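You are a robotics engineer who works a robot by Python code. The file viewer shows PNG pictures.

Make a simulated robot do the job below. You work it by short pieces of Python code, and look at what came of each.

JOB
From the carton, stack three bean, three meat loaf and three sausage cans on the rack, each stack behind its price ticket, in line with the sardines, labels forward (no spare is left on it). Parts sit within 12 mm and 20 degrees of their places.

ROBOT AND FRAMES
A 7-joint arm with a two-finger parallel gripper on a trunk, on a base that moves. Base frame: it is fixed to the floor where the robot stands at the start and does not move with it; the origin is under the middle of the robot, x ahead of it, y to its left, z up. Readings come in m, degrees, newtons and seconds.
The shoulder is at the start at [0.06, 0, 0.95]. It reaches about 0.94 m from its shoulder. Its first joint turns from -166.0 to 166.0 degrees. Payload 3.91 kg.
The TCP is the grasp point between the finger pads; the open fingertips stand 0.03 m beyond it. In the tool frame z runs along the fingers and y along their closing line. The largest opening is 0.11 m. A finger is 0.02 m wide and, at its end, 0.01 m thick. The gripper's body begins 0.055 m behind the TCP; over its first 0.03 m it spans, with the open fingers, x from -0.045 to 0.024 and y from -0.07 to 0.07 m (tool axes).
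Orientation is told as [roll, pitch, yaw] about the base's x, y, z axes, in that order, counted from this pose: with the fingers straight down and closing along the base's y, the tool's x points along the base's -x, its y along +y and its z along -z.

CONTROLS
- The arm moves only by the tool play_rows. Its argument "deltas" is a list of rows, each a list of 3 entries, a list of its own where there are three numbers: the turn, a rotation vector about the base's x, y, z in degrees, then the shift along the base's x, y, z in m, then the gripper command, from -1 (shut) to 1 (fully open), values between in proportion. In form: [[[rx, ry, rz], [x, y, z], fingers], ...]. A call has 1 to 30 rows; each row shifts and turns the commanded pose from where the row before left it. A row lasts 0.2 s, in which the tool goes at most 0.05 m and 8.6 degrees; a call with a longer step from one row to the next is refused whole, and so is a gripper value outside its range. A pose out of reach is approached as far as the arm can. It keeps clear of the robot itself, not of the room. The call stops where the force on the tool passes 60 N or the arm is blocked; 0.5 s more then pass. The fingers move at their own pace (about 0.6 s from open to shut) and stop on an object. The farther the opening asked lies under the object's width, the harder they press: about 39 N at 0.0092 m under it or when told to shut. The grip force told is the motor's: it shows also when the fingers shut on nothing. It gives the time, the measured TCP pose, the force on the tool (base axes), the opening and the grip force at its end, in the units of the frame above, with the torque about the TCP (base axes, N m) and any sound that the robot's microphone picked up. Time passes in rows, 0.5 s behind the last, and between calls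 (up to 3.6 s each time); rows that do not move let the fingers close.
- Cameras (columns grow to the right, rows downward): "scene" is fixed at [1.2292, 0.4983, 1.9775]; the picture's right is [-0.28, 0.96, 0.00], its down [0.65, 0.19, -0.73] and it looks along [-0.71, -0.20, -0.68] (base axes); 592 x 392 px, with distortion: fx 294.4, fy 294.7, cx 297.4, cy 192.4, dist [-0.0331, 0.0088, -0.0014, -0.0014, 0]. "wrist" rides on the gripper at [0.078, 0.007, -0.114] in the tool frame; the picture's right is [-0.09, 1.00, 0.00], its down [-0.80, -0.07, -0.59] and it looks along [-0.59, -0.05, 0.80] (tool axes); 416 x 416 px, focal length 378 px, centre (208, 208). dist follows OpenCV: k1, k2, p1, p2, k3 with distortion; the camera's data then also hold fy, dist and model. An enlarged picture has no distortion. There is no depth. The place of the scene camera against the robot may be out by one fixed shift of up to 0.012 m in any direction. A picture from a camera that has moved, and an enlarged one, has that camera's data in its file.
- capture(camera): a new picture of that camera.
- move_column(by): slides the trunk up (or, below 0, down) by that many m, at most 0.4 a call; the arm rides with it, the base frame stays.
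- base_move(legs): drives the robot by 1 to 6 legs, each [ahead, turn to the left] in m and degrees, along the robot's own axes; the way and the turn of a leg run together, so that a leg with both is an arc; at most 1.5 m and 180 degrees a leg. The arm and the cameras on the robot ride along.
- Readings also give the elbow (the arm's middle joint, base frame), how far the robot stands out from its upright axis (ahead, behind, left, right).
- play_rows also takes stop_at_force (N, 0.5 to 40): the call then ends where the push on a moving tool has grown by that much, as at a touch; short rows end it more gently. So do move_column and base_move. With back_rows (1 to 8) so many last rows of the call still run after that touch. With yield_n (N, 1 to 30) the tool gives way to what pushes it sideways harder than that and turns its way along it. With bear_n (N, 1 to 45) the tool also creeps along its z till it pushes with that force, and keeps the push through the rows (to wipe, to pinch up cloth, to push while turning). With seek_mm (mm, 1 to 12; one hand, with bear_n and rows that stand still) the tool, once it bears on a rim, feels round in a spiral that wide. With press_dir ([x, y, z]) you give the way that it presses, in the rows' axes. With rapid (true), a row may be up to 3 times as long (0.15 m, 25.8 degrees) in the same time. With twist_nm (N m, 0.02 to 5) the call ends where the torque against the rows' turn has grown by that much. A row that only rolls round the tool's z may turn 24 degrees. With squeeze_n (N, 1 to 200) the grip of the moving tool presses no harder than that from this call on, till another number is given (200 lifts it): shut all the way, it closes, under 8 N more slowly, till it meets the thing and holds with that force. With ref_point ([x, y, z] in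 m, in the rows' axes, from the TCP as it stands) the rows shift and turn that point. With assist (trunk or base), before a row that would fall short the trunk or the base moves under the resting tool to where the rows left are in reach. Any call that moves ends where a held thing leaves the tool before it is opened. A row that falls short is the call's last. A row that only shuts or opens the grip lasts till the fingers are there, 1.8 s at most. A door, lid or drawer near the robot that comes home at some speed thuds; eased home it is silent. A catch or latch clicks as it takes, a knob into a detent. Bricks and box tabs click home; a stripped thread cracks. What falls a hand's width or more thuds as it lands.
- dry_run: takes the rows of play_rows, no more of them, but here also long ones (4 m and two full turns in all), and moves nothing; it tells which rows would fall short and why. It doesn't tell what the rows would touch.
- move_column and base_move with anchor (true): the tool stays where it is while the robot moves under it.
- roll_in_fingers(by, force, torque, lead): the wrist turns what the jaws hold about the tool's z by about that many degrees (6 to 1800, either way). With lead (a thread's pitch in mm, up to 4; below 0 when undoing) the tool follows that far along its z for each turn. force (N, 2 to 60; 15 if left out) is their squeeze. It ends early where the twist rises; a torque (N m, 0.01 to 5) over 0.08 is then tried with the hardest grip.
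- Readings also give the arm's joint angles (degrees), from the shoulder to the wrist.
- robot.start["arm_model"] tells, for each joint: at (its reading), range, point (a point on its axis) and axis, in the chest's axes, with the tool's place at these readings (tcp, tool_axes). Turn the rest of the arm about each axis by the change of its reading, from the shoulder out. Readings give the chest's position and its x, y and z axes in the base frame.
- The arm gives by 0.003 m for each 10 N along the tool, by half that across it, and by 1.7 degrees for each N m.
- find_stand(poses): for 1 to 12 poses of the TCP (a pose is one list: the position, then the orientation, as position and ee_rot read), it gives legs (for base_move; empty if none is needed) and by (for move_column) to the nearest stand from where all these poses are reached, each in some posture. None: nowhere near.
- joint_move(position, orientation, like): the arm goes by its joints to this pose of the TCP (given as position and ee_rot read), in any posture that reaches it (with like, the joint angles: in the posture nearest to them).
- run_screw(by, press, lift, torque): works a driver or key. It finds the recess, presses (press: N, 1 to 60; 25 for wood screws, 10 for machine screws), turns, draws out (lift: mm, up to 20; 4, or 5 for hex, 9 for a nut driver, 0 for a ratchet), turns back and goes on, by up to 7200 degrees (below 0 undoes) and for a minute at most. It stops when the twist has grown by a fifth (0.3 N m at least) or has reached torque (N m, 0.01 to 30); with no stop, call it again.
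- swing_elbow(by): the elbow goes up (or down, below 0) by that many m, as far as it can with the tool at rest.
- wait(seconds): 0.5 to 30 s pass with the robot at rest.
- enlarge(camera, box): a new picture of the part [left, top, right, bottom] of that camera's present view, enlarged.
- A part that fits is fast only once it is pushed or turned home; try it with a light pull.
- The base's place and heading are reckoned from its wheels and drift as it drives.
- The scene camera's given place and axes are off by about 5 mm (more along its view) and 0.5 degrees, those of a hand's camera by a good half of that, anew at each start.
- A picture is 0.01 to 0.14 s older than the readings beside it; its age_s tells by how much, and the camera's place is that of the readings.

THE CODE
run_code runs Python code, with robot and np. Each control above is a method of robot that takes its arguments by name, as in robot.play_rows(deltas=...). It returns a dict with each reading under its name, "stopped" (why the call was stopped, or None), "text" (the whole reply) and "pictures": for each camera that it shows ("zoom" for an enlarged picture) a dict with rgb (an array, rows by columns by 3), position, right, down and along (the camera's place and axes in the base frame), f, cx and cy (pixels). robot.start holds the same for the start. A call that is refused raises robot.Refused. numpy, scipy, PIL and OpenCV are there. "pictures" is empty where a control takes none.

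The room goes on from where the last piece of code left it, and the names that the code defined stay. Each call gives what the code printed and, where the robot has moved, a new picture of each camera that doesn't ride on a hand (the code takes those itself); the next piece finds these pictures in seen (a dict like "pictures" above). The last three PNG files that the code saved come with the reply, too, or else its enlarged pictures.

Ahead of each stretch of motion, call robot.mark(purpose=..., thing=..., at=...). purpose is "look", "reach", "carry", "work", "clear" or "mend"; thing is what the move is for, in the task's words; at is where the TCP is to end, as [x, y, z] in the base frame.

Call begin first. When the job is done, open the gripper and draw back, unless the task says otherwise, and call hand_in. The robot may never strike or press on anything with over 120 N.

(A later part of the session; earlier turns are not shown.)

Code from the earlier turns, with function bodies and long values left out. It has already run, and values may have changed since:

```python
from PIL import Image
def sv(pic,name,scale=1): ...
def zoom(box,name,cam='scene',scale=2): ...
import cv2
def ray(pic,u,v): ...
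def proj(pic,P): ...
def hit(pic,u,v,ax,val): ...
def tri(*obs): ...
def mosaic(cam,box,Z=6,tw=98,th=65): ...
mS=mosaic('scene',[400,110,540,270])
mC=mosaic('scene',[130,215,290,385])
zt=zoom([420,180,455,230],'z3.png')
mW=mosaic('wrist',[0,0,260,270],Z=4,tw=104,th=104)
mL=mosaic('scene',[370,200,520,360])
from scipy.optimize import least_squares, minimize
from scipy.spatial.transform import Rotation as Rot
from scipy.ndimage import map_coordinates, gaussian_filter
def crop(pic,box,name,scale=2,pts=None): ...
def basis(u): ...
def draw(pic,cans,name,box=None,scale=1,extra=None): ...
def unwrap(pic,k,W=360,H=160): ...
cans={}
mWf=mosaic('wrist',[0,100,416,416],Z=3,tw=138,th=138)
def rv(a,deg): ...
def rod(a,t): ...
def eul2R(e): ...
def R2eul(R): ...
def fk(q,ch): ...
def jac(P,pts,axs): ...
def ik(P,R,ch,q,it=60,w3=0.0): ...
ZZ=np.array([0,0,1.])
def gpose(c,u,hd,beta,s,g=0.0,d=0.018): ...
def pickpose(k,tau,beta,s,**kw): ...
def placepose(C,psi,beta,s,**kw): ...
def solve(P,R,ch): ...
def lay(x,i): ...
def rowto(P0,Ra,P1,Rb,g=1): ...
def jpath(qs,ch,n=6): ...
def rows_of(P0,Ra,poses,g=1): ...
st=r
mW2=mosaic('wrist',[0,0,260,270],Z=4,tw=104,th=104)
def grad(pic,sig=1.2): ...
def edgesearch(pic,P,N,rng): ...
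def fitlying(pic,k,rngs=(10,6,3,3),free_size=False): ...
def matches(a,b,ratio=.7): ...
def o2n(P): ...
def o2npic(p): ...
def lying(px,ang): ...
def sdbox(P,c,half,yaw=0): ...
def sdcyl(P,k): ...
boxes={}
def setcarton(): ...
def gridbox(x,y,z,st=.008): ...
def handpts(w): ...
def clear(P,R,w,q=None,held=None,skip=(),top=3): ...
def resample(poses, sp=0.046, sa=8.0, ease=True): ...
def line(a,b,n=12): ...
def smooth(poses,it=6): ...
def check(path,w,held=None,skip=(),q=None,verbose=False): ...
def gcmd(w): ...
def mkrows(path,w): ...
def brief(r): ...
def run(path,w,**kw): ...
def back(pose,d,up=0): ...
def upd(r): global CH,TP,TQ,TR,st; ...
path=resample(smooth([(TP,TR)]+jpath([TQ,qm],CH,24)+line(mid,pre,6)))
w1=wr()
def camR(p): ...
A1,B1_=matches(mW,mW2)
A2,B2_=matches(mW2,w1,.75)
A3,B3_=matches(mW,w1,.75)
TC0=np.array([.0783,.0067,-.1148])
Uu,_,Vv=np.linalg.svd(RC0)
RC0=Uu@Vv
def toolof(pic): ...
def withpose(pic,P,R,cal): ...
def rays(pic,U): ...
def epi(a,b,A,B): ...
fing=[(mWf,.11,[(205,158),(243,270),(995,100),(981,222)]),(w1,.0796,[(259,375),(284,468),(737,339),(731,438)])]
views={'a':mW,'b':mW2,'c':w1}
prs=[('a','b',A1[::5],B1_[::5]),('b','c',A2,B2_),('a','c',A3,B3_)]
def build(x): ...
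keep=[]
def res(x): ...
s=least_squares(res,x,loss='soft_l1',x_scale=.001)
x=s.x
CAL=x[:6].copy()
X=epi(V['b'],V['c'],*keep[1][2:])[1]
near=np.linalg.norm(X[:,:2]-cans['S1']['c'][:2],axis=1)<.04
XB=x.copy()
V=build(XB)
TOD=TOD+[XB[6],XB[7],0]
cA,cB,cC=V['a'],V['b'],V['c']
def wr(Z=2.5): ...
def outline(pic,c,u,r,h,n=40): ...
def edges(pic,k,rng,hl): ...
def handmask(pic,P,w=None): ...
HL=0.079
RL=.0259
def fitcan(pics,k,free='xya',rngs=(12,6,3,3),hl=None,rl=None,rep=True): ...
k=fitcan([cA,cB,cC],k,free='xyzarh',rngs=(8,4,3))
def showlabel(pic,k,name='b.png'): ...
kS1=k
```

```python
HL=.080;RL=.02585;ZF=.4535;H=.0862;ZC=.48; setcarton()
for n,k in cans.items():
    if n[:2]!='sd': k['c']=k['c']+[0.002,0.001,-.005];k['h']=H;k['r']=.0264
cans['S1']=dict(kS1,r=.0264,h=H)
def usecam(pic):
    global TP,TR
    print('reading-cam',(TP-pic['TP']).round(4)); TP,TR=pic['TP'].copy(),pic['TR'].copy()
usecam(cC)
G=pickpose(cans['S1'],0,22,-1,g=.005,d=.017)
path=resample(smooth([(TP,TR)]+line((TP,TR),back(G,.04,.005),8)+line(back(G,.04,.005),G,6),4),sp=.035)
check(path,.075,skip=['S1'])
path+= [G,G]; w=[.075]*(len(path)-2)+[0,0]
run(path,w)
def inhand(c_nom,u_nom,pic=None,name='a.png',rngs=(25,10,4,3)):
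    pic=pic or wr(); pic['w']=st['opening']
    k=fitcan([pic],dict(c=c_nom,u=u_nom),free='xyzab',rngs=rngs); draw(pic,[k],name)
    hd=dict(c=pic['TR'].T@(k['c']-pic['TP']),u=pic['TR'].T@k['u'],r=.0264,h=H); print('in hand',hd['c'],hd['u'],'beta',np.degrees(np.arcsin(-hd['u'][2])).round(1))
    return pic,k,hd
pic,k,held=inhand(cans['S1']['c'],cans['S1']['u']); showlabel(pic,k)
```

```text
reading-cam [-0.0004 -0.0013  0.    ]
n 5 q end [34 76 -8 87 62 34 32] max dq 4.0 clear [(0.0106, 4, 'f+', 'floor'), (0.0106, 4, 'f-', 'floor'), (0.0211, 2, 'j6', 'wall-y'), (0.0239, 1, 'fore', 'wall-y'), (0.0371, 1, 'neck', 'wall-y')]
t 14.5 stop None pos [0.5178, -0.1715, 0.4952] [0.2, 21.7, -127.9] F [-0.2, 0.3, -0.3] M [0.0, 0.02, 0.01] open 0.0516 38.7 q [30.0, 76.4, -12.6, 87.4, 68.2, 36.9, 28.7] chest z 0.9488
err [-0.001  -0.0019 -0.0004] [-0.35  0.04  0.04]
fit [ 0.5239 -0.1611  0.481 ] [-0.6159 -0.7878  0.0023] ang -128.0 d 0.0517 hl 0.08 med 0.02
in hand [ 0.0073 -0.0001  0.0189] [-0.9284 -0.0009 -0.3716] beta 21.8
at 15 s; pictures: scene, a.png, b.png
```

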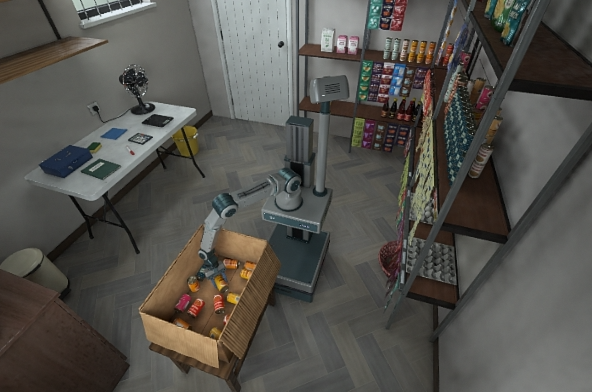

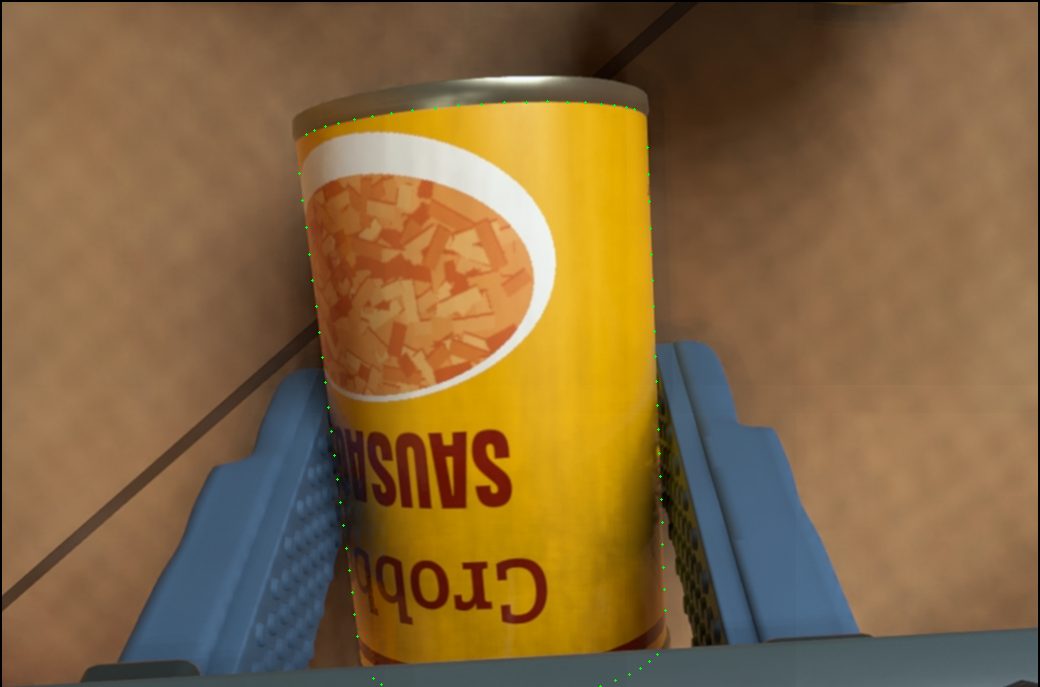

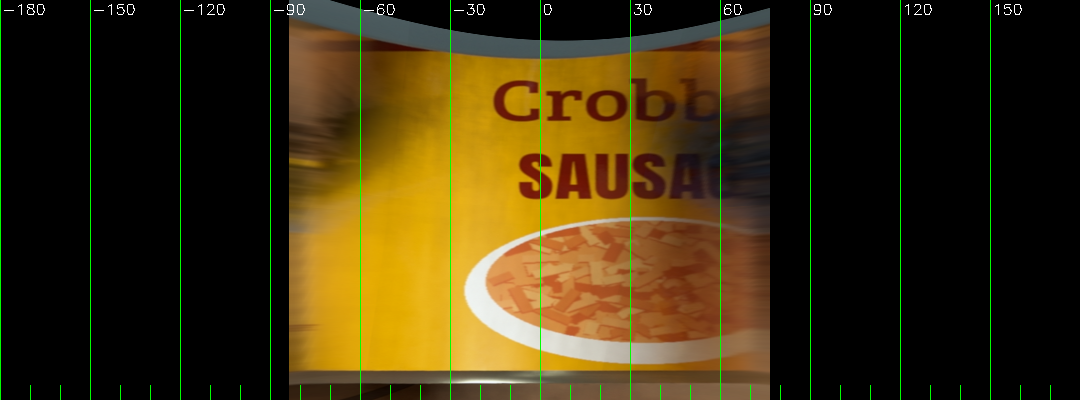

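```python
def heldpose(C,psi,hd,tilt=0):
    # tool pose that sets the held can upright with its centre at C, the hand coming from heading psi
    u=hd['u']; h=-ZZ-u*(-ZZ@u); h/=np.linalg.norm(h); A_=np.stack([u,h,np.cross(u,h)],1)
    hw=np.array([-np.sin(np.radians(psi)),-np.cos(np.radians(psi)),0]); B_=np.stack([ZZ,hw,np.cross(ZZ,hw)],1)
    R=rv(np.cross(hw,ZZ),tilt)@B_@A_.T; return np.array(C)-R@hd['c'],R
def vis(pose,pts,hd,w=.052):
    p=withpose(dict(f=377.5,cx=208,cy=208),*pose,CAL);p['TP'],p['TR']=pose; uv=proj(p,pts); m=handmask(p,pts,w)
    k=dict(hd,c=pose[0]+pose[1]@hd['c'],u=pose[1]@hd['u']); out=[]
    for X,a,mm in zip(pts,uv,m):
        S=p['position']+np.linspace(0,1,150)[:,None]*(X-p['position'])
        out.append(('off' if not(0<a[0]<416 and 0<a[1]<416) else 'hand' if mm else 'can' if sdcyl(S,k).min()<0 else 'OK')+str(a.round().astype(int).tolist()))
    return out
pts=np.array([[.103,.84,1.02],[.165,.838,1.02],[.227,.836,1.02],[.005,.915,1.04],[.005,.915,1.12],[-.11,.92,1.04],[.275,.83,1.06]])
for C,psi,tl in [([.17,.70,1.13],10,12),([.22,.66,1.12],15,10),([.25,.62,1.10],15,10),([.25,.62,1.06],10,0),([.30,.58,1.02],15,0),([.2,.64,1.04],15,0),([.12,.74,1.10],20,12)]:
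    print(C,psi,tl,vis(heldpose(C,psi,held,tl),pts,held))
```

```text
[0.17, 0.7, 1.13] 10 12 ['OK[327, 10]', 'OK[240, 23]', 'can[160, 35]', 'off[441, 55]', 'off[445, 149]', 'off[600, 36]', 'OK[103, 93]']
[0.22, 0.66, 1.12] 15 10 ['off[417, 18]', 'OK[329, 32]', 'can[251, 45]', 'off[527, 53]', 'off[527, 148]', 'off[705, 30]', 'can[197, 100]']
[0.25, 0.62, 1.1] 15 10 ['off[448, 54]', 'OK[366, 66]', 'OK[293, 76]', 'off[545, 83]', 'off[544, 169]', 'off[707, 65]', 'can[242, 125]']
[0.25, 0.62, 1.06] 10 0 ['off[424, 68]', 'OK[346, 75]', 'OK[274, 81]', 'off[506, 86]', 'off[497, 167]', 'off[645, 75]', 'can[223, 130]']
[0.3, 0.58, 1.02] 15 0 ['off[502, 110]', 'off[424, 115]', 'OK[352, 120]', 'off[584, 122]', 'off[571, 200]', 'off[737, 113]', 'hand[301, 163]']
[0.2, 0.64, 1.04] 15 0 ['OK[389, 95]', 'OK[309, 101]', 'can[236, 107]', 'off[493, 110]', 'off[483, 195]', 'off[652, 100]', 'can[187, 155]']
[0.12, 0.74, 1.1] 20 12 ['OK[280, 36]', 'can[188, 55]', 'OK[111, 71]', 'off[443, 72]', 'off[447, 186]', 'off[666, 39]', 'OK[59, 133]']
at 15 s; pictures: none, as the robot has not moved
```

```python
for C,psi,tl in [([.20,.62,1.06],0,0),([.22,.62,1.08],0,5),([.22,.64,1.10],0,8),([.2,.66,1.10],2,10),([.2,.68,1.12],2,12),([.15,.78,1.10],28,10),([.16,.8,1.10],30,8)]:
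    print(C,psi,tl,vis(heldpose(C,psi,held,tl),pts,held))
usecam(pic)
def carry(goal,lift=.33,like=None,first=None,tail=()):
    a=(TP,TR); up=(TP+ZZ*lift,TR) if first is None else first
    qu=TQ.copy()
    for p in line(a,up,8): qu=ik(*p,CH,qu,w3=.02)[0]
    S=solve(*goal,CH); ref=qu if like is None else np.array(like)
    qg=min(S,key=lambda q:np.abs(q-ref)[4:].sum()); print('q up',qu.round(),'q goal',qg.round())
    dense=[a]+line(a,up,14)+jpath([qu,qg],CH,44); dense[-1]=goal
    for t in tail: dense+=line(dense[-1],t,6)
    return resample(smooth(dense,14))
W1=heldpose([.22,.63,1.09],0,held,6)
path=carry(W1,first=(TP+[0.01,0.03,.31],TR),like=[0,0,0,0,0,20,0]); check(path,.052,held,skip=['S1','floor'],verbose=True)
print(robot.dry_run(deltas=mkrows(path,0)[:30])['text'])
```

```text
[0.2, 0.62, 1.06] 0 0 ['OK[312, 79]', 'can[245, 84]', 'can[179, 89]', 'OK[385, 96]', 'OK[382, 167]', 'off[489, 88]', 'can[132, 137]']
[0.22, 0.62, 1.08] 0 5 ['OK[333, 77]', 'OK[266, 82]', 'can[200, 87]', 'OK[402, 100]', 'OK[401, 171]', 'off[505, 92]', 'can[152, 134]']
[0.22, 0.64, 1.1] 0 8 ['OK[338, 62]', 'OK[268, 68]', 'can[198, 73]', 'OK[410, 93]', 'OK[410, 167]', 'off[517, 85]', 'can[148, 122]']
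[0.2, 0.66, 1.1] 2 10 ['OK[329, 65]', 'can[254, 71]', 'can[181, 77]', 'OK[411, 98]', 'OK[413, 177]', 'off[528, 89]', 'can[128, 128]']
[0.2, 0.68, 1.12] 2 12 ['OK[333, 40]', 'can[254, 47]', 'can[177, 53]', 'off[418, 81]', 'off[422, 164]', 'off[541, 72]', 'OK[120, 107]']
[0.15, 0.78, 1.1] 28 10 ['off[342, -23]', 'OK[221, 13]', 'can[131, 41]', 'off[580, 17]', 'off[578, 178]', 'off[1019, -68]', 'OK[76, 117]']
[0.16, 0.8, 1.1] 30 8 ['off[364, -62]', 'off[222, -13]', 'OK[123, 21]', 'off[651, -17]', 'off[639, 176]', 'off[1290, -149]', 'OK[66, 106]']
reading-cam [ 0.0023  0.0006 -0.0007]
q up [ 34.  35.  -3. 105.  34.  46.  63.] q goal [-71.  -3.   0. 121.  85.  20. -95.]
0 [ 0.516 -0.169  0.523] [ 30  72 -12  91  66  37  30] 0.0 [(0.0251, 'held', 'B2'), (0.0329, 'j6', 'wall-y')]
1 [ 0.518 -0.165  0.568] [ 29  66 -12  96  64  38  32] 0.0 [(0.0411, 'j6', 'wall-y'), (0.042, 'held', 'B2')]
2 [ 0.519 -0.161  0.613] [ 28  60 -13  99  60  39  36] 0.0 [(0.0611, 'j6', 'wall-y'), (0.0653, 'fore', 'wall-y')]
3 [ 0.521 -0.156  0.658] [ 27  54 -14 102  56  41  40] 0.0 [(0.0792, 'body', 'wall-y'), (0.0876, 'neck', 'wall-y')]
4 [ 0.523 -0.151  0.704] [ 26  48 -15 104  52  43  45] 0.0 [(0.0963, 'body', 'wall-y'), (0.1058, 'body', 'wall-x')]
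5 [ 0.527 -0.143  0.748] [ 25  42 -15 105  48  45  49] 0.0 [(0.1197, 'body', 'wall-y'), (0.121, 'body', 'wall-x')]
6 [ 0.537 -0.125  0.788] [ 24  37 -13 106  44  46  51] 0.0 [(0.1261, 'held', 'wall+y'), (0.1475, 'body', 'wall-x')]
7 [ 0.554 -0.095  0.815] [ 23  34 -10 106  42  46  50] 0.0 [(0.104, 'held', 'wall+y'), (0.1312, 'f-', 'wall+y')]
8 [ 0.571 -0.064  0.831] [ 21  31  -7 107  41  44  47] 0.0 [(0.0834, 'held', 'wall+y'), (0.1117, 'f-', 'wall+y')]
9 [ 0.585 -0.032  0.843] [ 20  30  -4 108  41  43  43] 0.0 [(0.0706, 'held', 'wall+y'), (0.0959, 'f-', 'wall+y')]
10 [0.597 0.001 0.854] [ 19  28  -1 108  41  41  39] 0.0 [(0.0726, 'held', 'wall+y'), (0.0872, 'f-', 'wall+y')]
11 [0.607 0.035 0.865] [ 17  27   2 109  41  40  34] 0.0 [(0.0832, 'held', 'wall+y'), (0.0855, 'f-', 'wall+y')]
12 [0.614 0.069 0.876] [ 15  26   4 109  42  38  30] 0.0 [(0.092, 'f-', 'wall+y'), (0.095, 'held', 'wall+y')]
13 [0.619 0.104 0.887] [ 13  25   6 110  43  37  25] 0.0 [(0.1034, 'f-', 'wall+y'), (0.1091, 'held', 'wall+y')]
14 [0.621 0.14  0.898] [ 11  23   8 110  44  35  20] 0.0 [(0.1231, 'f-', 'wall+y'), (0.1272, 'held', 'wall+y')]
15 [0.62  0.176 0.909] [  9  22  10 111  45  34  14] 0.0 [(0.1492, 'f-', 'wall+y'), (0.1523, 'held', 'wall+y')]
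16 [0.617 0.212 0.92 ] [  6  21  11 112  47  33   9] 0.0 [(0.1792, 'f-', 'wall+y'), (0.1826, 'held', 'wall+y')]
17 [0.611 0.247 0.932] [  4  19  12 112  48  32   3] 0.0 [(0.2116, 'f-', 'wall+y'), (0.2161, 'held', 'wall+y')]
18 [0.602 0.283 0.943] [  1  18  14 113  50  31  -3] 0.0 [(0.2426, 'body', 'wall+y'), (0.2445, 'f-', 'wall+y')]
19 [0.59  0.317 0.955] [ -2  17  14 113  52  30  -9] 0.0 [(0.27, 'body', 'wall+y'), (0.2771, 'f-', 'wall+y')]
20 [0.576 0.351 0.967] [ -5  15  15 114  55  29 -15] 0.0 [(0.2911, 'upper', 'wall-x'), (0.2935, 'upper', 'wall+y')]
21 [0.559 0.384 0.978] [ -9  14  16 115  57  28 -21] 0.0 [(0.293, 'upper', 'wall-x'), (0.2954, 'upper', 'wall+y')]
22 [0.539 0.416 0.99 ] [-12  12  16 115  60  27 -28] 0.0 [(0.2949, 'upper', 'wall-x'), (0.2973, 'upper', 'wall+y')]
23 [0.517 0.445 1.002] [-16  11  16 116  62  27 -34] 0.0 [(0.2969, 'upper', 'wall-x'), (0.2992, 'upper', 'wall+y')]
24 [0.492 0.474 1.013] [-20   9  17 116  65  26 -41] 0.0 [(0.2989, 'upper', 'wall-x'), (0.3012, 'upper', 'wall+y')]
25 [0.465 0.5   1.025] [-24   8  16 117  68  25 -48] 0.0 [(0.3008, 'upper', 'wall-x'), (0.3032, 'upper', 'wall+y')]
26 [0.436 0.524 1.036] [-28   6  16 118  71  25 -55] 0.0 [(0.2808, 'held', 'shelf'), (0.2811, 'f+', 'shelf')]
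27 [0.404 0.546 1.048] [-32   5  16 118  73  24 -61] 0.0 [(0.2484, 'f+', 'shelf'), (0.2518, 'held', 'shelf')]
28 [0.371 0.565 1.059] [-37   3  16 119  76  24 -68] 0.0 [(0.2201, 'f+', 'shelf'), (0.2263, 'held', 'shelf')]
29 [0.337 0.582 1.071] [-41   1  16 120  79  23 -75] 0.0 [(0.2002, 'f+', 'shelf'), (0.2034, 'held', 'shelf')]
30 [0.301 0.595 1.082] [-45   0  15 120  81  22 -82] 0.0 [(0.1864, 'held', 'shelf'), (0.1908, 'f+', 'shelf')]
31 [0.263 0.606 1.093] [-50  -2  15 121  83  22 -89] 0.0 [(0.1772, 'held', 'shelf'), (0.1811, 'held', 'post')]
32 [0.235 0.613 1.101] [-54  -3  14 121  85  21 -93] 0.0 [(0.1717, 'held', 'shelf'), (0.1775, 'held', 'post')]
33 [0.22  0.617 1.105] [-57  -3  13 121  85  21 -95] 0.0 [(0.1689, 'held', 'shelf'), (0.1776, 'held', 'post')]
n 34 q end [-57  -3  13 121  85  21 -95] max dq 7.0 clear [(0.0251, 0, 'held', 'B2'), (0.0329, 0, 'j6', 'wall-y'), (0.0368, 0, 'held', 'S3'), (0.0371, 0, 'fore', 'wall-y'), (0.0693, 2, 'neck', 'wall-y')]
every row is in reach
at 15 s; pictures: scene
```

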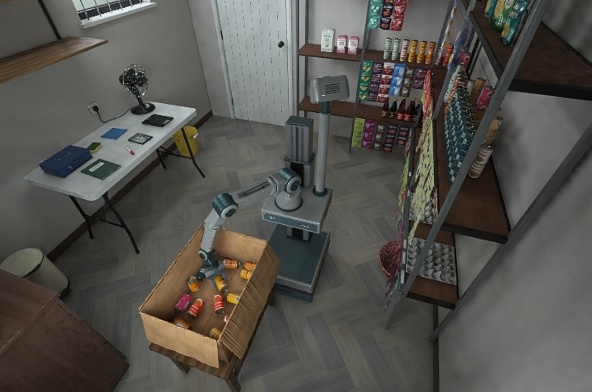

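```python
def dry(path,w=0):
    idx=np.unique(np.linspace(0,len(path)-1,min(30,len(path))).round().astype(int))
    t=robot.dry_run(deltas=mkrows([path[i] for i in idx],w))['text']; print('dry:',t[:400]); return t.startswith('every row')
W1=heldpose([.175,.65,1.08],6,held,7); print(vis(W1,pts,held))
path=carry(W1,first=(TP+[0.01,0.03,.31],TR),like=[0,0,0,0,0,20,0]); q=check(path,.052,held,skip=['S1','floor'])
W2=heldpose([.155,.80,1.10],30,held,8); PL=heldpose([.229,.94,1.083],35,held)
rest=resample(smooth([W1]+line(W1,W2)+line(W2,PL))); check(rest,.052,held,skip=['S1'],q=q)
if dry(path+rest):
    robot.mark(purpose='carry',thing='sausage can',at=PL[0].tolist())
    run(path,0); del cans['S1']
    r1=wr(4); r1['w']=.052; sv(r1,'a.png')
```

```text
['OK[315, 79]', 'can[241, 86]', 'can[171, 93]', 'OK[406, 105]', 'OK[406, 184]', 'off[530, 94]', 'OK[121, 143]']
q up [ 34.  35.  -3. 105.  34.  46.  63.] q goal [-82.  -2.  -0. 121.  89.   4. -92.]
n 33 q end [-65  -3  17 121  90   5 -92] max dq 8.0 clear [(0.0251, 0, 'held', 'B2'), (0.033, 0, 'j6', 'wall-y'), (0.0368, 0, 'held', 'S3'), (0.0372, 0, 'fore', 'wall-y'), (0.0655, 9, 'held', 'wall+y')]
n 8 q end [ -88   47    6   51  112  -37 -107] max dq 13.0 clear [(0.0049, 7, 'held', 'shelf'), (0.0083, 7, 'cam', 'shelf'), (0.0296, 7, 'body', 'post'), (0.039, 6, 'cam', 'sachets'), (0.0392, 5, 'f-', 'post')]
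dry: every row is in reach
t 21.1 stop None pos [0.2699, 0.622, 1.0749] [19.5, -56.5, 54.3] F [-0.4, 0.3, -2.7] M [-0.03, -0.04, -0.02] open 0.0516 38.7 q [-22.4, 1.3, 48.0, 120.3, 85.0, 8.1, -78.6] chest z 0.9494
t 22.5 stop None pos [0.1747, 0.6376, 1.0967] [0.2, -60.9, 83.7] F [-0.2, 0.4, -2.1] M [0.03, 0.0, 0.0] open 0.0516 38.9 q [-27.7, -3.5, 52.2, 120.7, 86.8, 7.7, -87.8] chest z 0.9494
err [0.0012 0.0006 0.0012] [-0.27  0.18 -0.15]
at 23 s; pictures: scene, a.png
```

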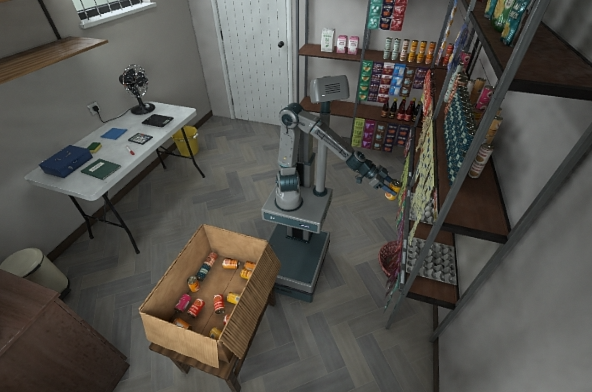

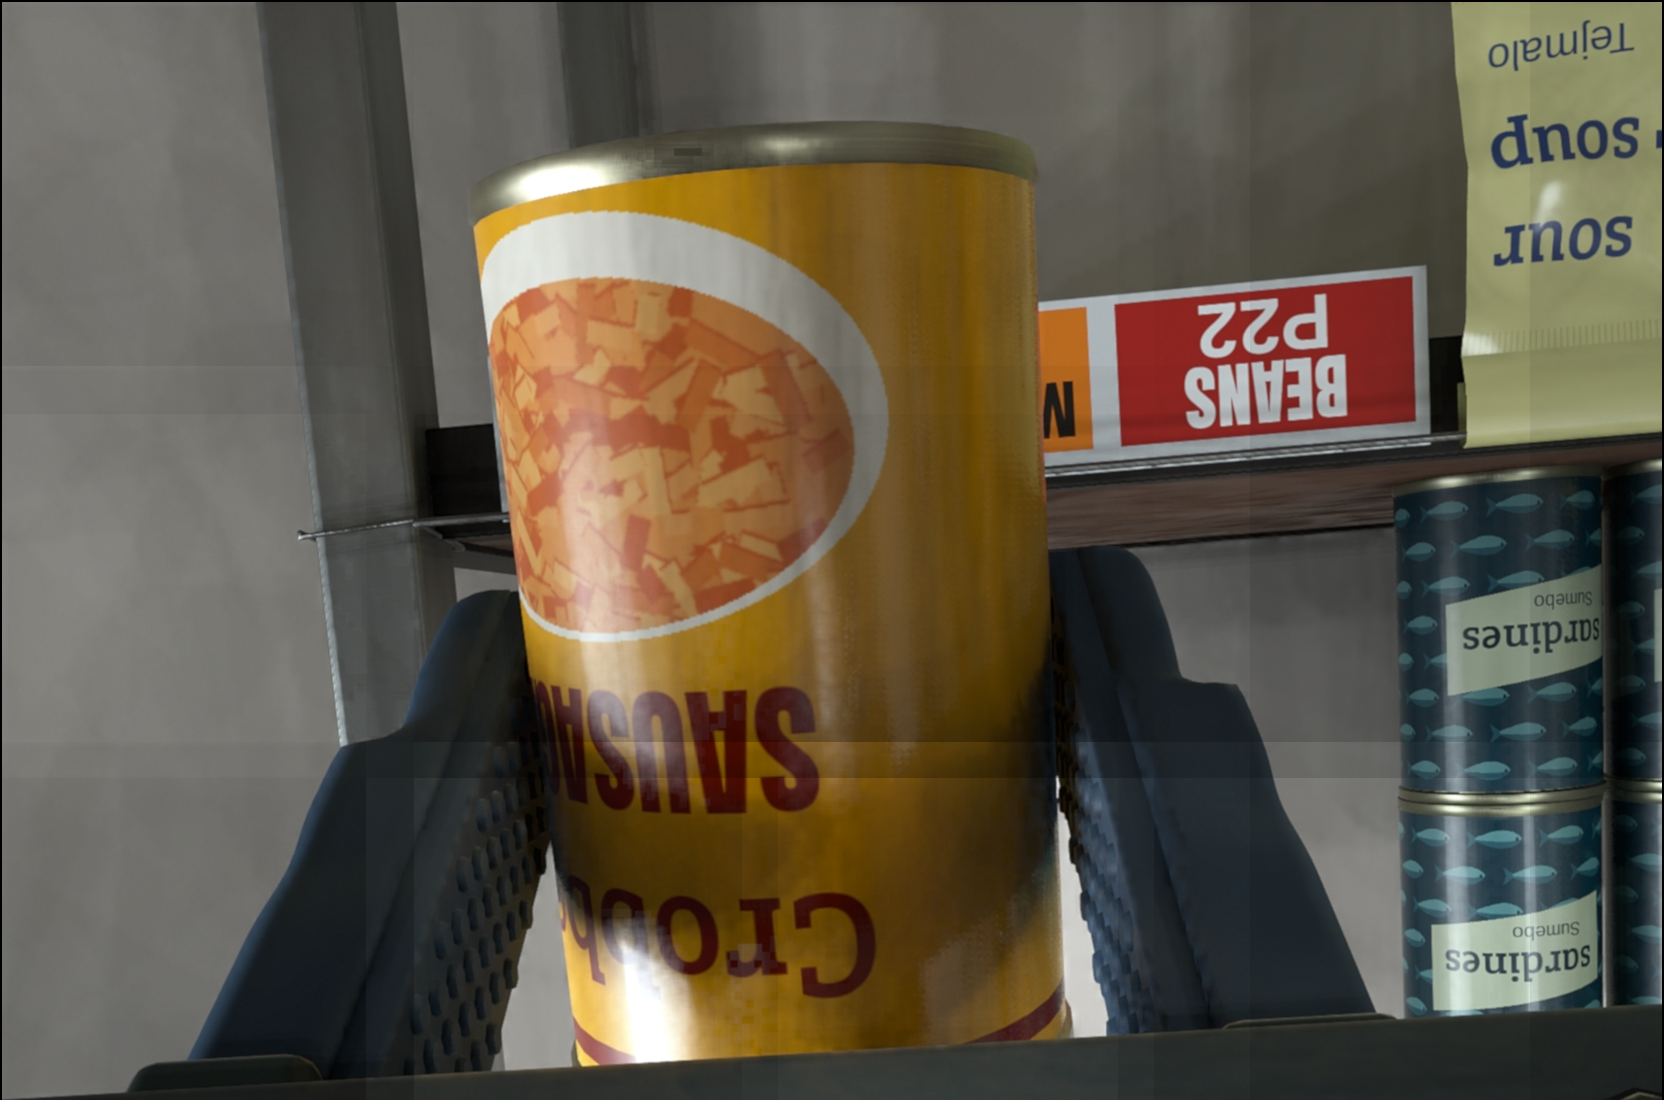

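```python
usecam(r1)
kh=dict(c=TP+TR@held['c'],u=TR@held['u']); r1['w']=.052
kh=fitcan([r1],kh,free='xyzab',rngs=(12,5,3)); held2=dict(held,c=TR.T@(kh['c']-TP),u=TR.T@kh['u']); print(held2)
for n in ['B1','B2','B3','S2','S3','S4','M1','M5','M3','M4']:
    k=dict(cans[n]); 
    for p in (cA,cB): p.pop('TP',None)
    print(n,end=' '); k=fitcan([cA,cB] if n not in('M3',) else [cA],k,free='xya' if n!='M4' else 'xy',rngs=(8,4,3)); cans[n]=dict(k,r=.0264,h=H)
mR=mosaic('scene',[365,160,440,230]); 
def scn(pic,e):
    q=dict(o2npic(pic)); R=Rot.from_rotvec(e[3:]).as_matrix(); q['position']=q['position']+e[:3]
    for k in ('right','down','along'): q[k]=R@q[k]
    return q
draw(scn(mR,np.zeros(6)),[dict(kh,h=HL)],'a.png',scale=3,extra=np.array([TP+TR@[sx*.01,sy*.036,.03] for sx in (1,-1) for sy in (1,-1)]))
draw(scn(mC,np.zeros(6)),[dict(cans[n],h=HL) for n in ['B1','B2','S3','M1','S2','M4']]+[kS1],'b.png',box=[200,200,800,800],scale=2)
```

```text
reading-cam [-0.0008 -0.002  -0.0004]
fit [0.177  0.6529 1.0814] [0.0168 0.1292 0.9915] ang 82.6 d 0.0517 hl 0.08 med 0.04
{'c': array([ 0.0072, -0.0001,  0.0193]), 'u': array([-0.929 , -0.0012, -0.3701]), 'r': 0.0264, 'h': 0.0862}
B1 fit [ 0.6922 -0.2259  0.48  ] [ 0.9852 -0.1714  0.    ] ang -9.9 d 0.0517 hl 0.08 med 0.44
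B2 fit [ 0.6382 -0.1166  0.48  ] [0.8504 0.5262 0.    ] ang 31.7 d 0.0517 hl 0.08 med 0.31
B3 fit [ 0.7018 -0.0132  0.48  ] [-0.1883  0.9821  0.    ] ang 100.9 d 0.0517 hl 0.08 med 0.51
S2 fit [ 0.4294 -0.0317  0.48  ] [-0.0524 -0.9986  0.    ] ang -93.0 d 0.0517 hl 0.08 med 0.47
S3 fit [ 0.5876 -0.0421  0.48  ] [-0.0522 -0.9986  0.    ] ang -93.0 d 0.0517 hl 0.08 med 0.03
S4 fit [ 0.7943 -0.0443  0.48  ] [0.3011 0.9536 0.    ] ang 72.5 d 0.0517 hl 0.08 med 0.41
M1 fit [ 0.3904 -0.1617  0.48  ] [-0.1999  0.9798  0.    ] ang 101.5 d 0.0517 hl 0.08 med 0.07
M5 fit [ 0.8022 -0.2456  0.48  ] [-0.2217 -0.9751  0.    ] ang -102.8 d 0.0517 hl 0.08 med 0.44
M3 fit [0.5134 0.0369 0.48  ] [ 0.9986 -0.0533  0.    ] ang -3.1 d 0.0517 hl 0.08 med 0.41
M4 fit [ 0.577  -0.3015  0.4955] [0. 0. 1.] ang 0.0 d 0.0517 hl 0.08 med 0.47
at 23 s; pictures: a.png, b.png
```

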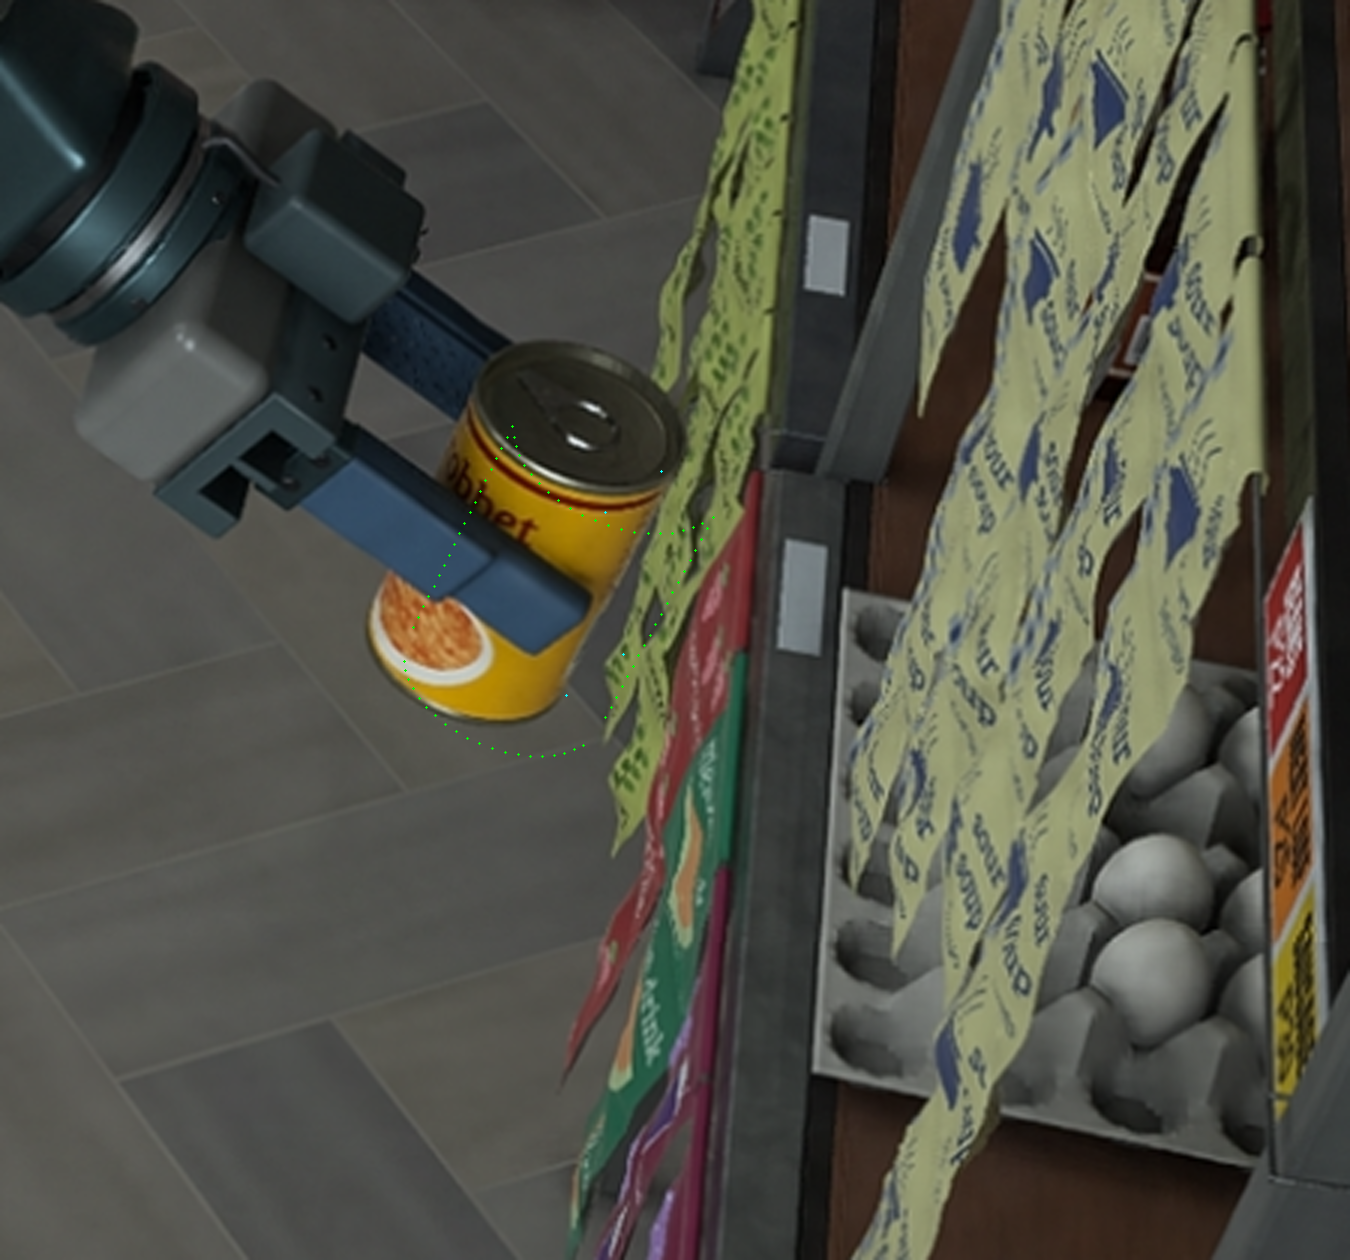

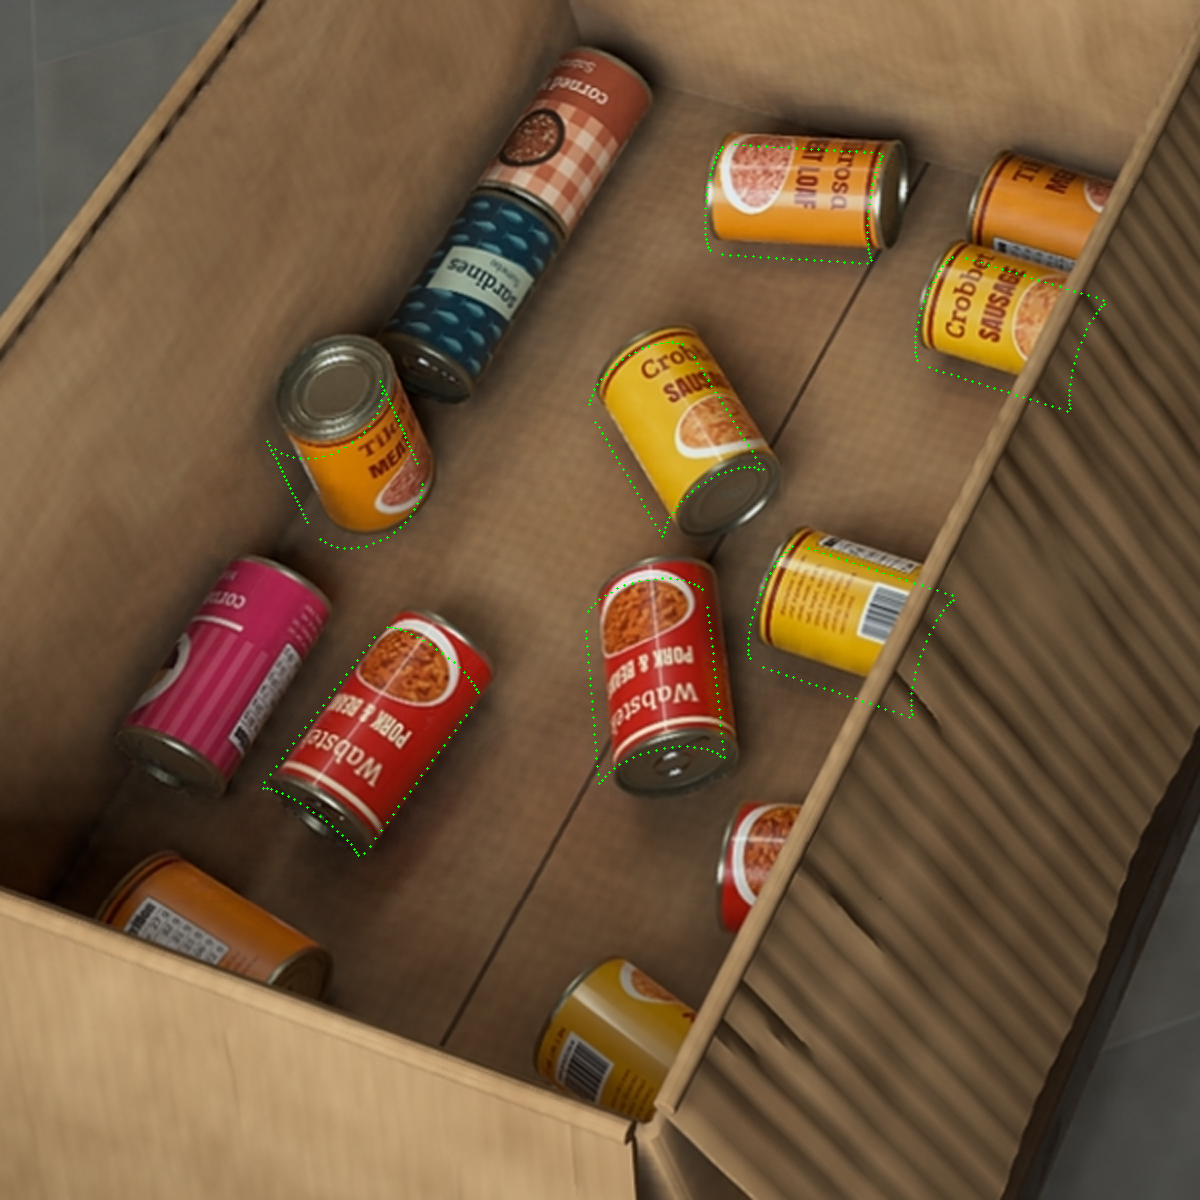

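```python
kn=[(mR,dict(kh))]+[(mC,k) for k in (cans['B1'],cans['B2'],cans['M1'],kS1)]
init=[(mR,kh['c'],np.array([-35,-42])/3),(mC,kS1['c'],np.array([11,-14])/2),(mC,cans['B1']['c'],np.array([14,-14])/2),(mC,cans['M1']['c'],np.array([4,-13])/2),(mC,cans['B2']['c'],np.array([13,-14])/2)]
PRI=np.array([.01,.01,.01,.008,.008,.008])
tg0=[proj(scn(p,np.zeros(6)),c)[0]+d for p,c,d in init]
e=least_squares(lambda e:np.r_[np.concatenate([proj(scn(p,e),c)[0]-t for (p,c,_),t in zip(init,tg0)]),e/PRI],np.zeros(6),x_scale=.001).x; print(e)
grad(mR);grad(mC)
for rng in (4,2,2):
    E=[edges(scn(p,e),dict(k,r=RL),rng,HL) for p,k in kn]
    def res(e):
        return np.r_[np.concatenate([((proj(scn(p,e),outline(scn(p,e),k['c'],k['u'],RL,HL)[0])-tg)*n).sum(1)*w*.3 for (p,k),(tg,n,w) in zip(kn,E)]),e/PRI]
    e=least_squares(res,e,loss='cauchy',f_scale=.5,x_scale=.001).x
ES=e; print(e)
draw(scn(mR,e),[dict(kh,h=HL)],'a.png',box=[80,80,280,280],scale=4)
Z_=scn(zt,e); S_=scn(mS,e)
for nm,a,b in [('red top -x',(1416,421),(567,137)),('red top +x',(1121,446),(572,285)),('red bot -x',(1413,276),(535,215)),('red bot+x',(1115,304),(538,340)),('orange top -x',(1093,449),(572,292)),('wire post corner',(415,523),(543,706)),('knot',(303,537),(660,720))]:
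    print(nm,*tri((r1,*a),(Z_,b[0]/2,b[1]/2)))
sd=dict(c=np.array([.005,.94,1.078]),u=ZZ,r=.026,h=.082)
print('sardine rays'); 
for y in (.93,.94,.95): print(y,hit(r1,1397,600,1,y),hit(r1,1603,600,1,y),hit(r1,1500,470,1,y-.026),hit(r1,1500,803,1,y-.026))
print([hit(S_,u,v,2,1.03).round(3) for u,v in [(304,447),(298,402),(291,360),(290,322),(284,285),(279,250),(275,185),(267,100)]])
```

```text
[ 0.0075  0.005   0.0074 -0.006  -0.0059 -0.0085]
[ 0.0073  0.0103  0.0093 -0.0072 -0.0062 -0.0053]
red top -x [0.0715 0.8581 1.042 ] [0.0013, 0.0013]
red top +x [0.136  0.8558 1.0408] [0.0026, 0.0026]
red bot -x [0.0718 0.8582 1.0106] [0.002, 0.002]
red bot+x [0.1343 0.8542 1.0123] [0.0, 0.0]
orange top -x [0.1417 0.8549 1.0417] [0.0017, 0.0017]
wire post corner [0.3024 0.8404 1.041 ] [0.0086, 0.0086]
knot [0.3282 0.8575 1.051 ] [0.0057, 0.0057]
sardine rays
0.93 [0.0604 0.93   1.0814] [0.0086 0.93   1.0853] [0.0408 0.904  1.0515] [0.0422 0.904  1.1343]
0.94 [0.0583 0.94   1.0814] [0.0053 0.94   1.0854] [0.0381 0.914  1.0508] [0.0395 0.914  1.1356]
0.95 [0.0562 0.95   1.0814] [0.002  0.95   1.0855] [0.0354 0.924  1.05  ] [0.0368 0.924  1.1369]
[array([0.009, 0.927, 1.03 ]), array([-0.05 ,  0.928,  1.03 ]), array([-0.108,  0.928,  1.03 ]), array([-0.164,  0.933,  1.03 ]), array([-0.221,  0.933,  1.03 ]), array([-0.277,  0.934,  1.03 ]), array([-0.391,  0.94 ,  1.03 ]), array([-0.557,  0.947,  1.03 ])]
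at 23 s; pictures: a.png
```

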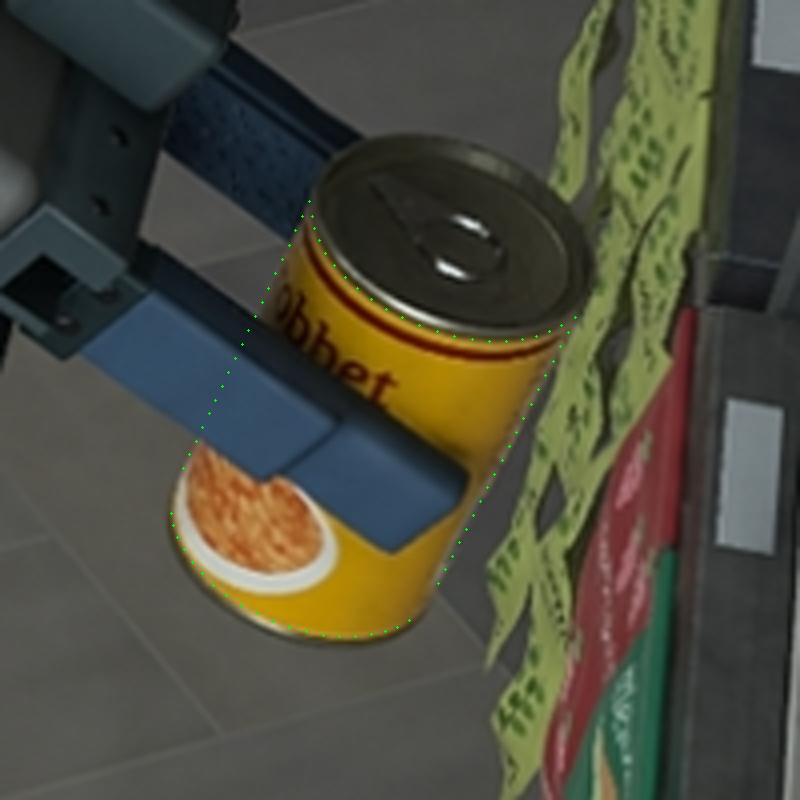

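```python
def ring(c,r,a0=0,a1=360,n=36):
    t=np.radians(np.linspace(a0,a1,n)); return np.array(c)+np.stack([np.cos(t),np.sin(t),0*t],1)*r
def dist2(pic,P,uv):
    U=proj(pic,P); return np.array([np.linalg.norm(U-p,axis=1).min() for p in uv])
def raydist(pic,uv,c):
    o,d=ray(pic,*uv); n=np.array([-d[1],d[0]]);n/=np.linalg.norm(n); return abs(n@(c[:2]-o[:2]))
# wrist: sides of the lowest two cans, front of the bottom rim, front of the joint; scene: left outline of the stack and the joint's rim
def res(x):
    c=x[:2];zs,h,r_=x[2:]
    o=[(raydist(r1,p,c)-r_)/.0004 for p in [(1396,530),(1399,760),(1401,860),(1603,540),(1604,760)]]
    o+=list(dist2(r1,ring([*c,zs],r_+.0005,180,360,400),[(1530,467),(1450,477)])/1.5)
    o+=list(dist2(r1,ring([*c,zs+h],r_+.0005,180,360,400),[(1500,803),(1560,800)])/1.5)
    o+=[(raydist(S_,(200+u/2.5,v/2.5),c)-r_)/.0007 for u,v in [(261,1095),(310,985),(370,865),(440,720)]]
    o+=list(dist2(S_,ring([*c,zs+h],r_+.0005,180,360,400),[(200+362/2.5,928/2.5),(200+385/2.5,946/2.5)])/1.5)
    o+=list(dist2(S_,ring([*c,zs+2*h],r_+.0005,90,360,400),[(200+455/2.5,680/2.5),(200+490/2.5,716/2.5),(200+520/2.5,636/2.5)])/1.5)
    return np.r_[o,(r_-.026)/.001,(h-.087)/.003]
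s=least_squares(res,[.03,.945,1.05,.086,.026],x_scale=.001,loss='soft_l1');print(s.x,s.fun.round(1)); SX=s.x
ex=np.vstack([ring([SX[0]-.058*i,SX[1]+.002*i,SX[2]+SX[3]*j],SX[4]+.0005) for i,j in [(0,0),(0,1),(0,2),(1,0),(1,3),(2,3),(3,3),(5,0),(9,0)]])
draw(S_,[],'a.png',box=[200,0,600,480],scale=2.5,extra=ex); draw(r1,[],'b.png',box=[1000,200,1664,1100],extra=ex)
print('post (wrist)',hit(r1,262,50,1,.85),hit(r1,400,50,1,.875),hit(r1,330,50,1,.85),hit(r1,497,440,1,.852))
print('tickets (scene)',[hit(Z_,u/2,v/2,2,1.0415).round(4) for u,v in [(567,137),(572,285),(572,292),(577,447),(578,455),(582,600)]])
print('post feet',[hit(scn(mL,ES),u,v,2,0) for u,v in [(99,781),(123,786),(128,776)]])
```

```text
[0.0315 0.9438 1.0507 0.0849 0.0259] [-1.7  0.2  0.6  0.6  0.   0.9  0.2  1.3  1.6 -0.6 -0.  -1.8 -2.9  1.5
  1.4  1.2  1.3  0.7 -0.1 -0.7]
post (wrist) [0.3252 0.85   0.9365] [0.3019 0.875  0.9306] [0.3086 0.85   0.9386] [0.2785 0.852  1.0288]
tickets (scene) [array([0.0729, 0.8579, 1.0415]), array([0.1409, 0.8546, 1.0415]), array([0.144 , 0.8544, 1.0415]), array([0.2102, 0.8511, 1.0415]), array([0.2134, 0.8511, 1.0415]), array([0.2712, 0.8481, 1.0415])]
post feet [array([0.3222, 0.8353, 0.    ]), array([0.3209, 0.8609, 0.    ]), array([0.3085, 0.8658, 0.    ])]
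at 23 s; pictures: a.png, b.png
```

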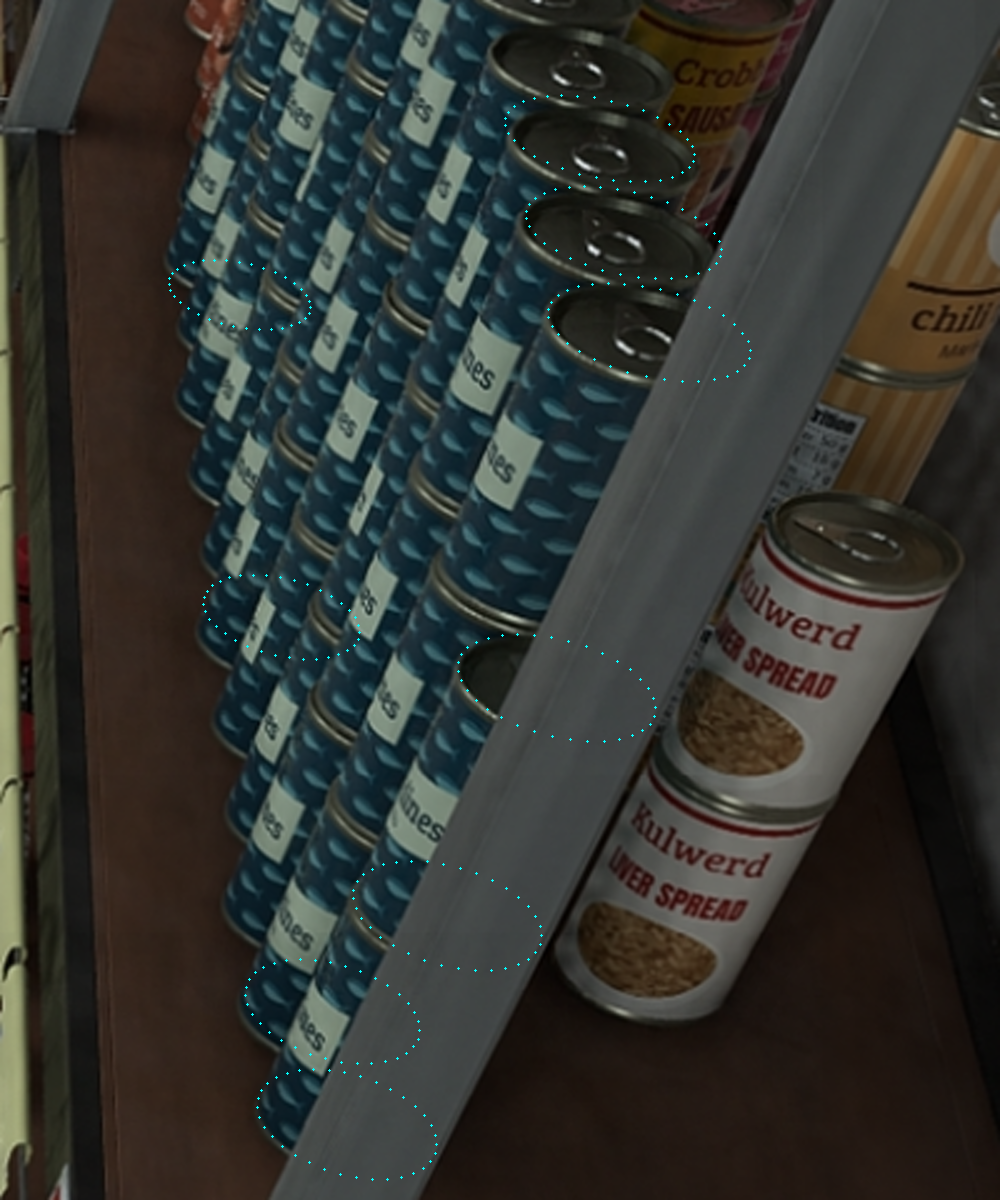

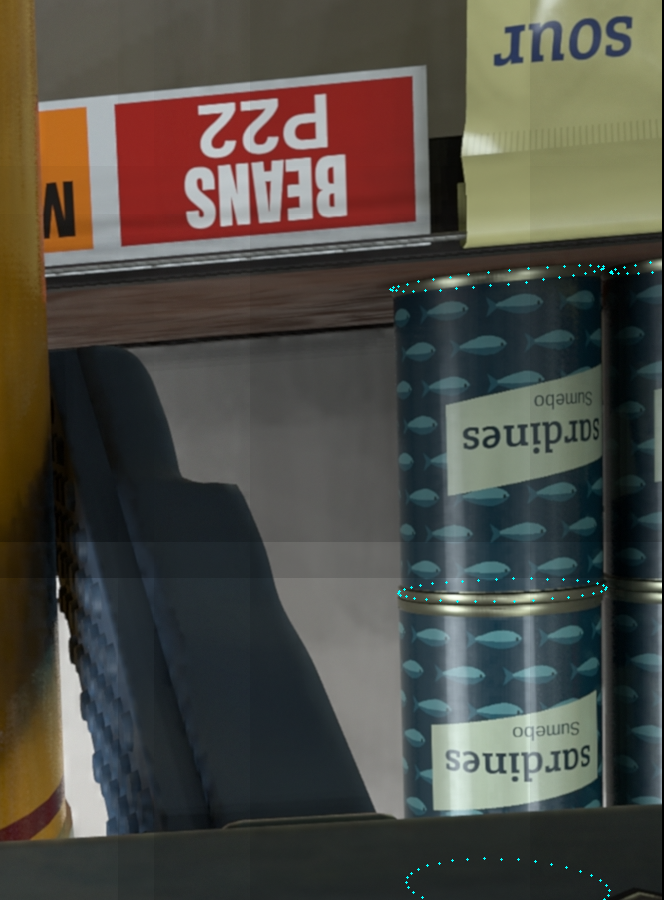

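```python
ZS=1.0505; FW=2.4
SP={'B':np.array([.1072,.9406]),'M':np.array([.1771,.9377]),'S':np.array([.247,.9348])}
def spot(n,i): return np.r_[SP[n],ZS+H*(i+.5)]
boxes['shelf']=([-.22,1.012,ZS-.022],[.545,.148,.022],-2.4)
boxes['post']=([.3125,.857,1.0],[.0135,.0135,1.0],-2.4)
boxes['upper']=([-.22,1.012,1.66],[.545,.155,.05],-2.4)
boxes['sachets']=([-.26,.855,.8],[.325,.025,.248],-2.4)
for i in range(5):
    n=2 if i==0 else 3
    cans['sd%d'%i]=dict(c=np.array([.0315-.057*i,.9438+.0024*i,ZS+n*.043]),u=ZZ,r=.0265,h=.086*n)
held=held2
PL=heldpose(spot('S',0),36+FW,held); hov=(PL[0]+ZZ*.005,PL[1])
W2=heldpose(spot('S',0)+[-.075,-.12,.03],28,held,3); W3=heldpose(spot('S',0)+[-.012,-.016,.018],36+FW,held)
path=resample(smooth([(TP,TR)]+line((TP,TR),W2,10)+line(W2,W3,8)+line(W3,hov,4),4),sp=.04); check(path,.052,held)
if dry(path):
    robot.mark(purpose='carry',thing='sausage can',at=PL[0].tolist())
    run(path,0)
    pic,k,hd=inhand(TP+TR@held['c'],TR@held['u'],rngs=(12,5,3)); print(k['c']-spot('S',0))
    mT=mosaic('scene',[400,150,500,240]); sv(mT,'b.png',1.6)
```

```text
n 9 q end [ -85   47   12   48  109  -42 -108] max dq 21.0 clear [(0.005, 8, 'held', 'shelf'), (0.0235, 8, 'cam', 'shelf'), (0.04, 7, 'f-', 'post'), (0.0415, 8, 'f+', 'shelf'), (0.0549, 6, 'held', 'post')]
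dry: every row is in reach
t 24.8 stop None pos [0.2377, 0.9218, 1.1113] [-0.8, -68.7, 52.6] F [-0.2, -0.3, -1.9] M [-0.01, 0.03, -0.04] open 0.0516 39.0 q [-73.6, 52.0, 43.7, 48.6, 83.2, -52.8, -106.0] chest z 0.9491
err [ 0.0003 -0.0011 -0.0011] [ 0.19 -0.44  0.23]
fit [0.2484 0.9337 1.0963] [0.0848 0.0558 0.9948] ang 33.4 d 0.0517 hl 0.08 med 0.0
in hand [ 0.0095 -0.0048  0.0199] [-0.9612 -0.0367 -0.2734] beta 15.9
[ 0.0014 -0.0011  0.0027]
at 25 s; pictures: scene, a.png, b.png
```

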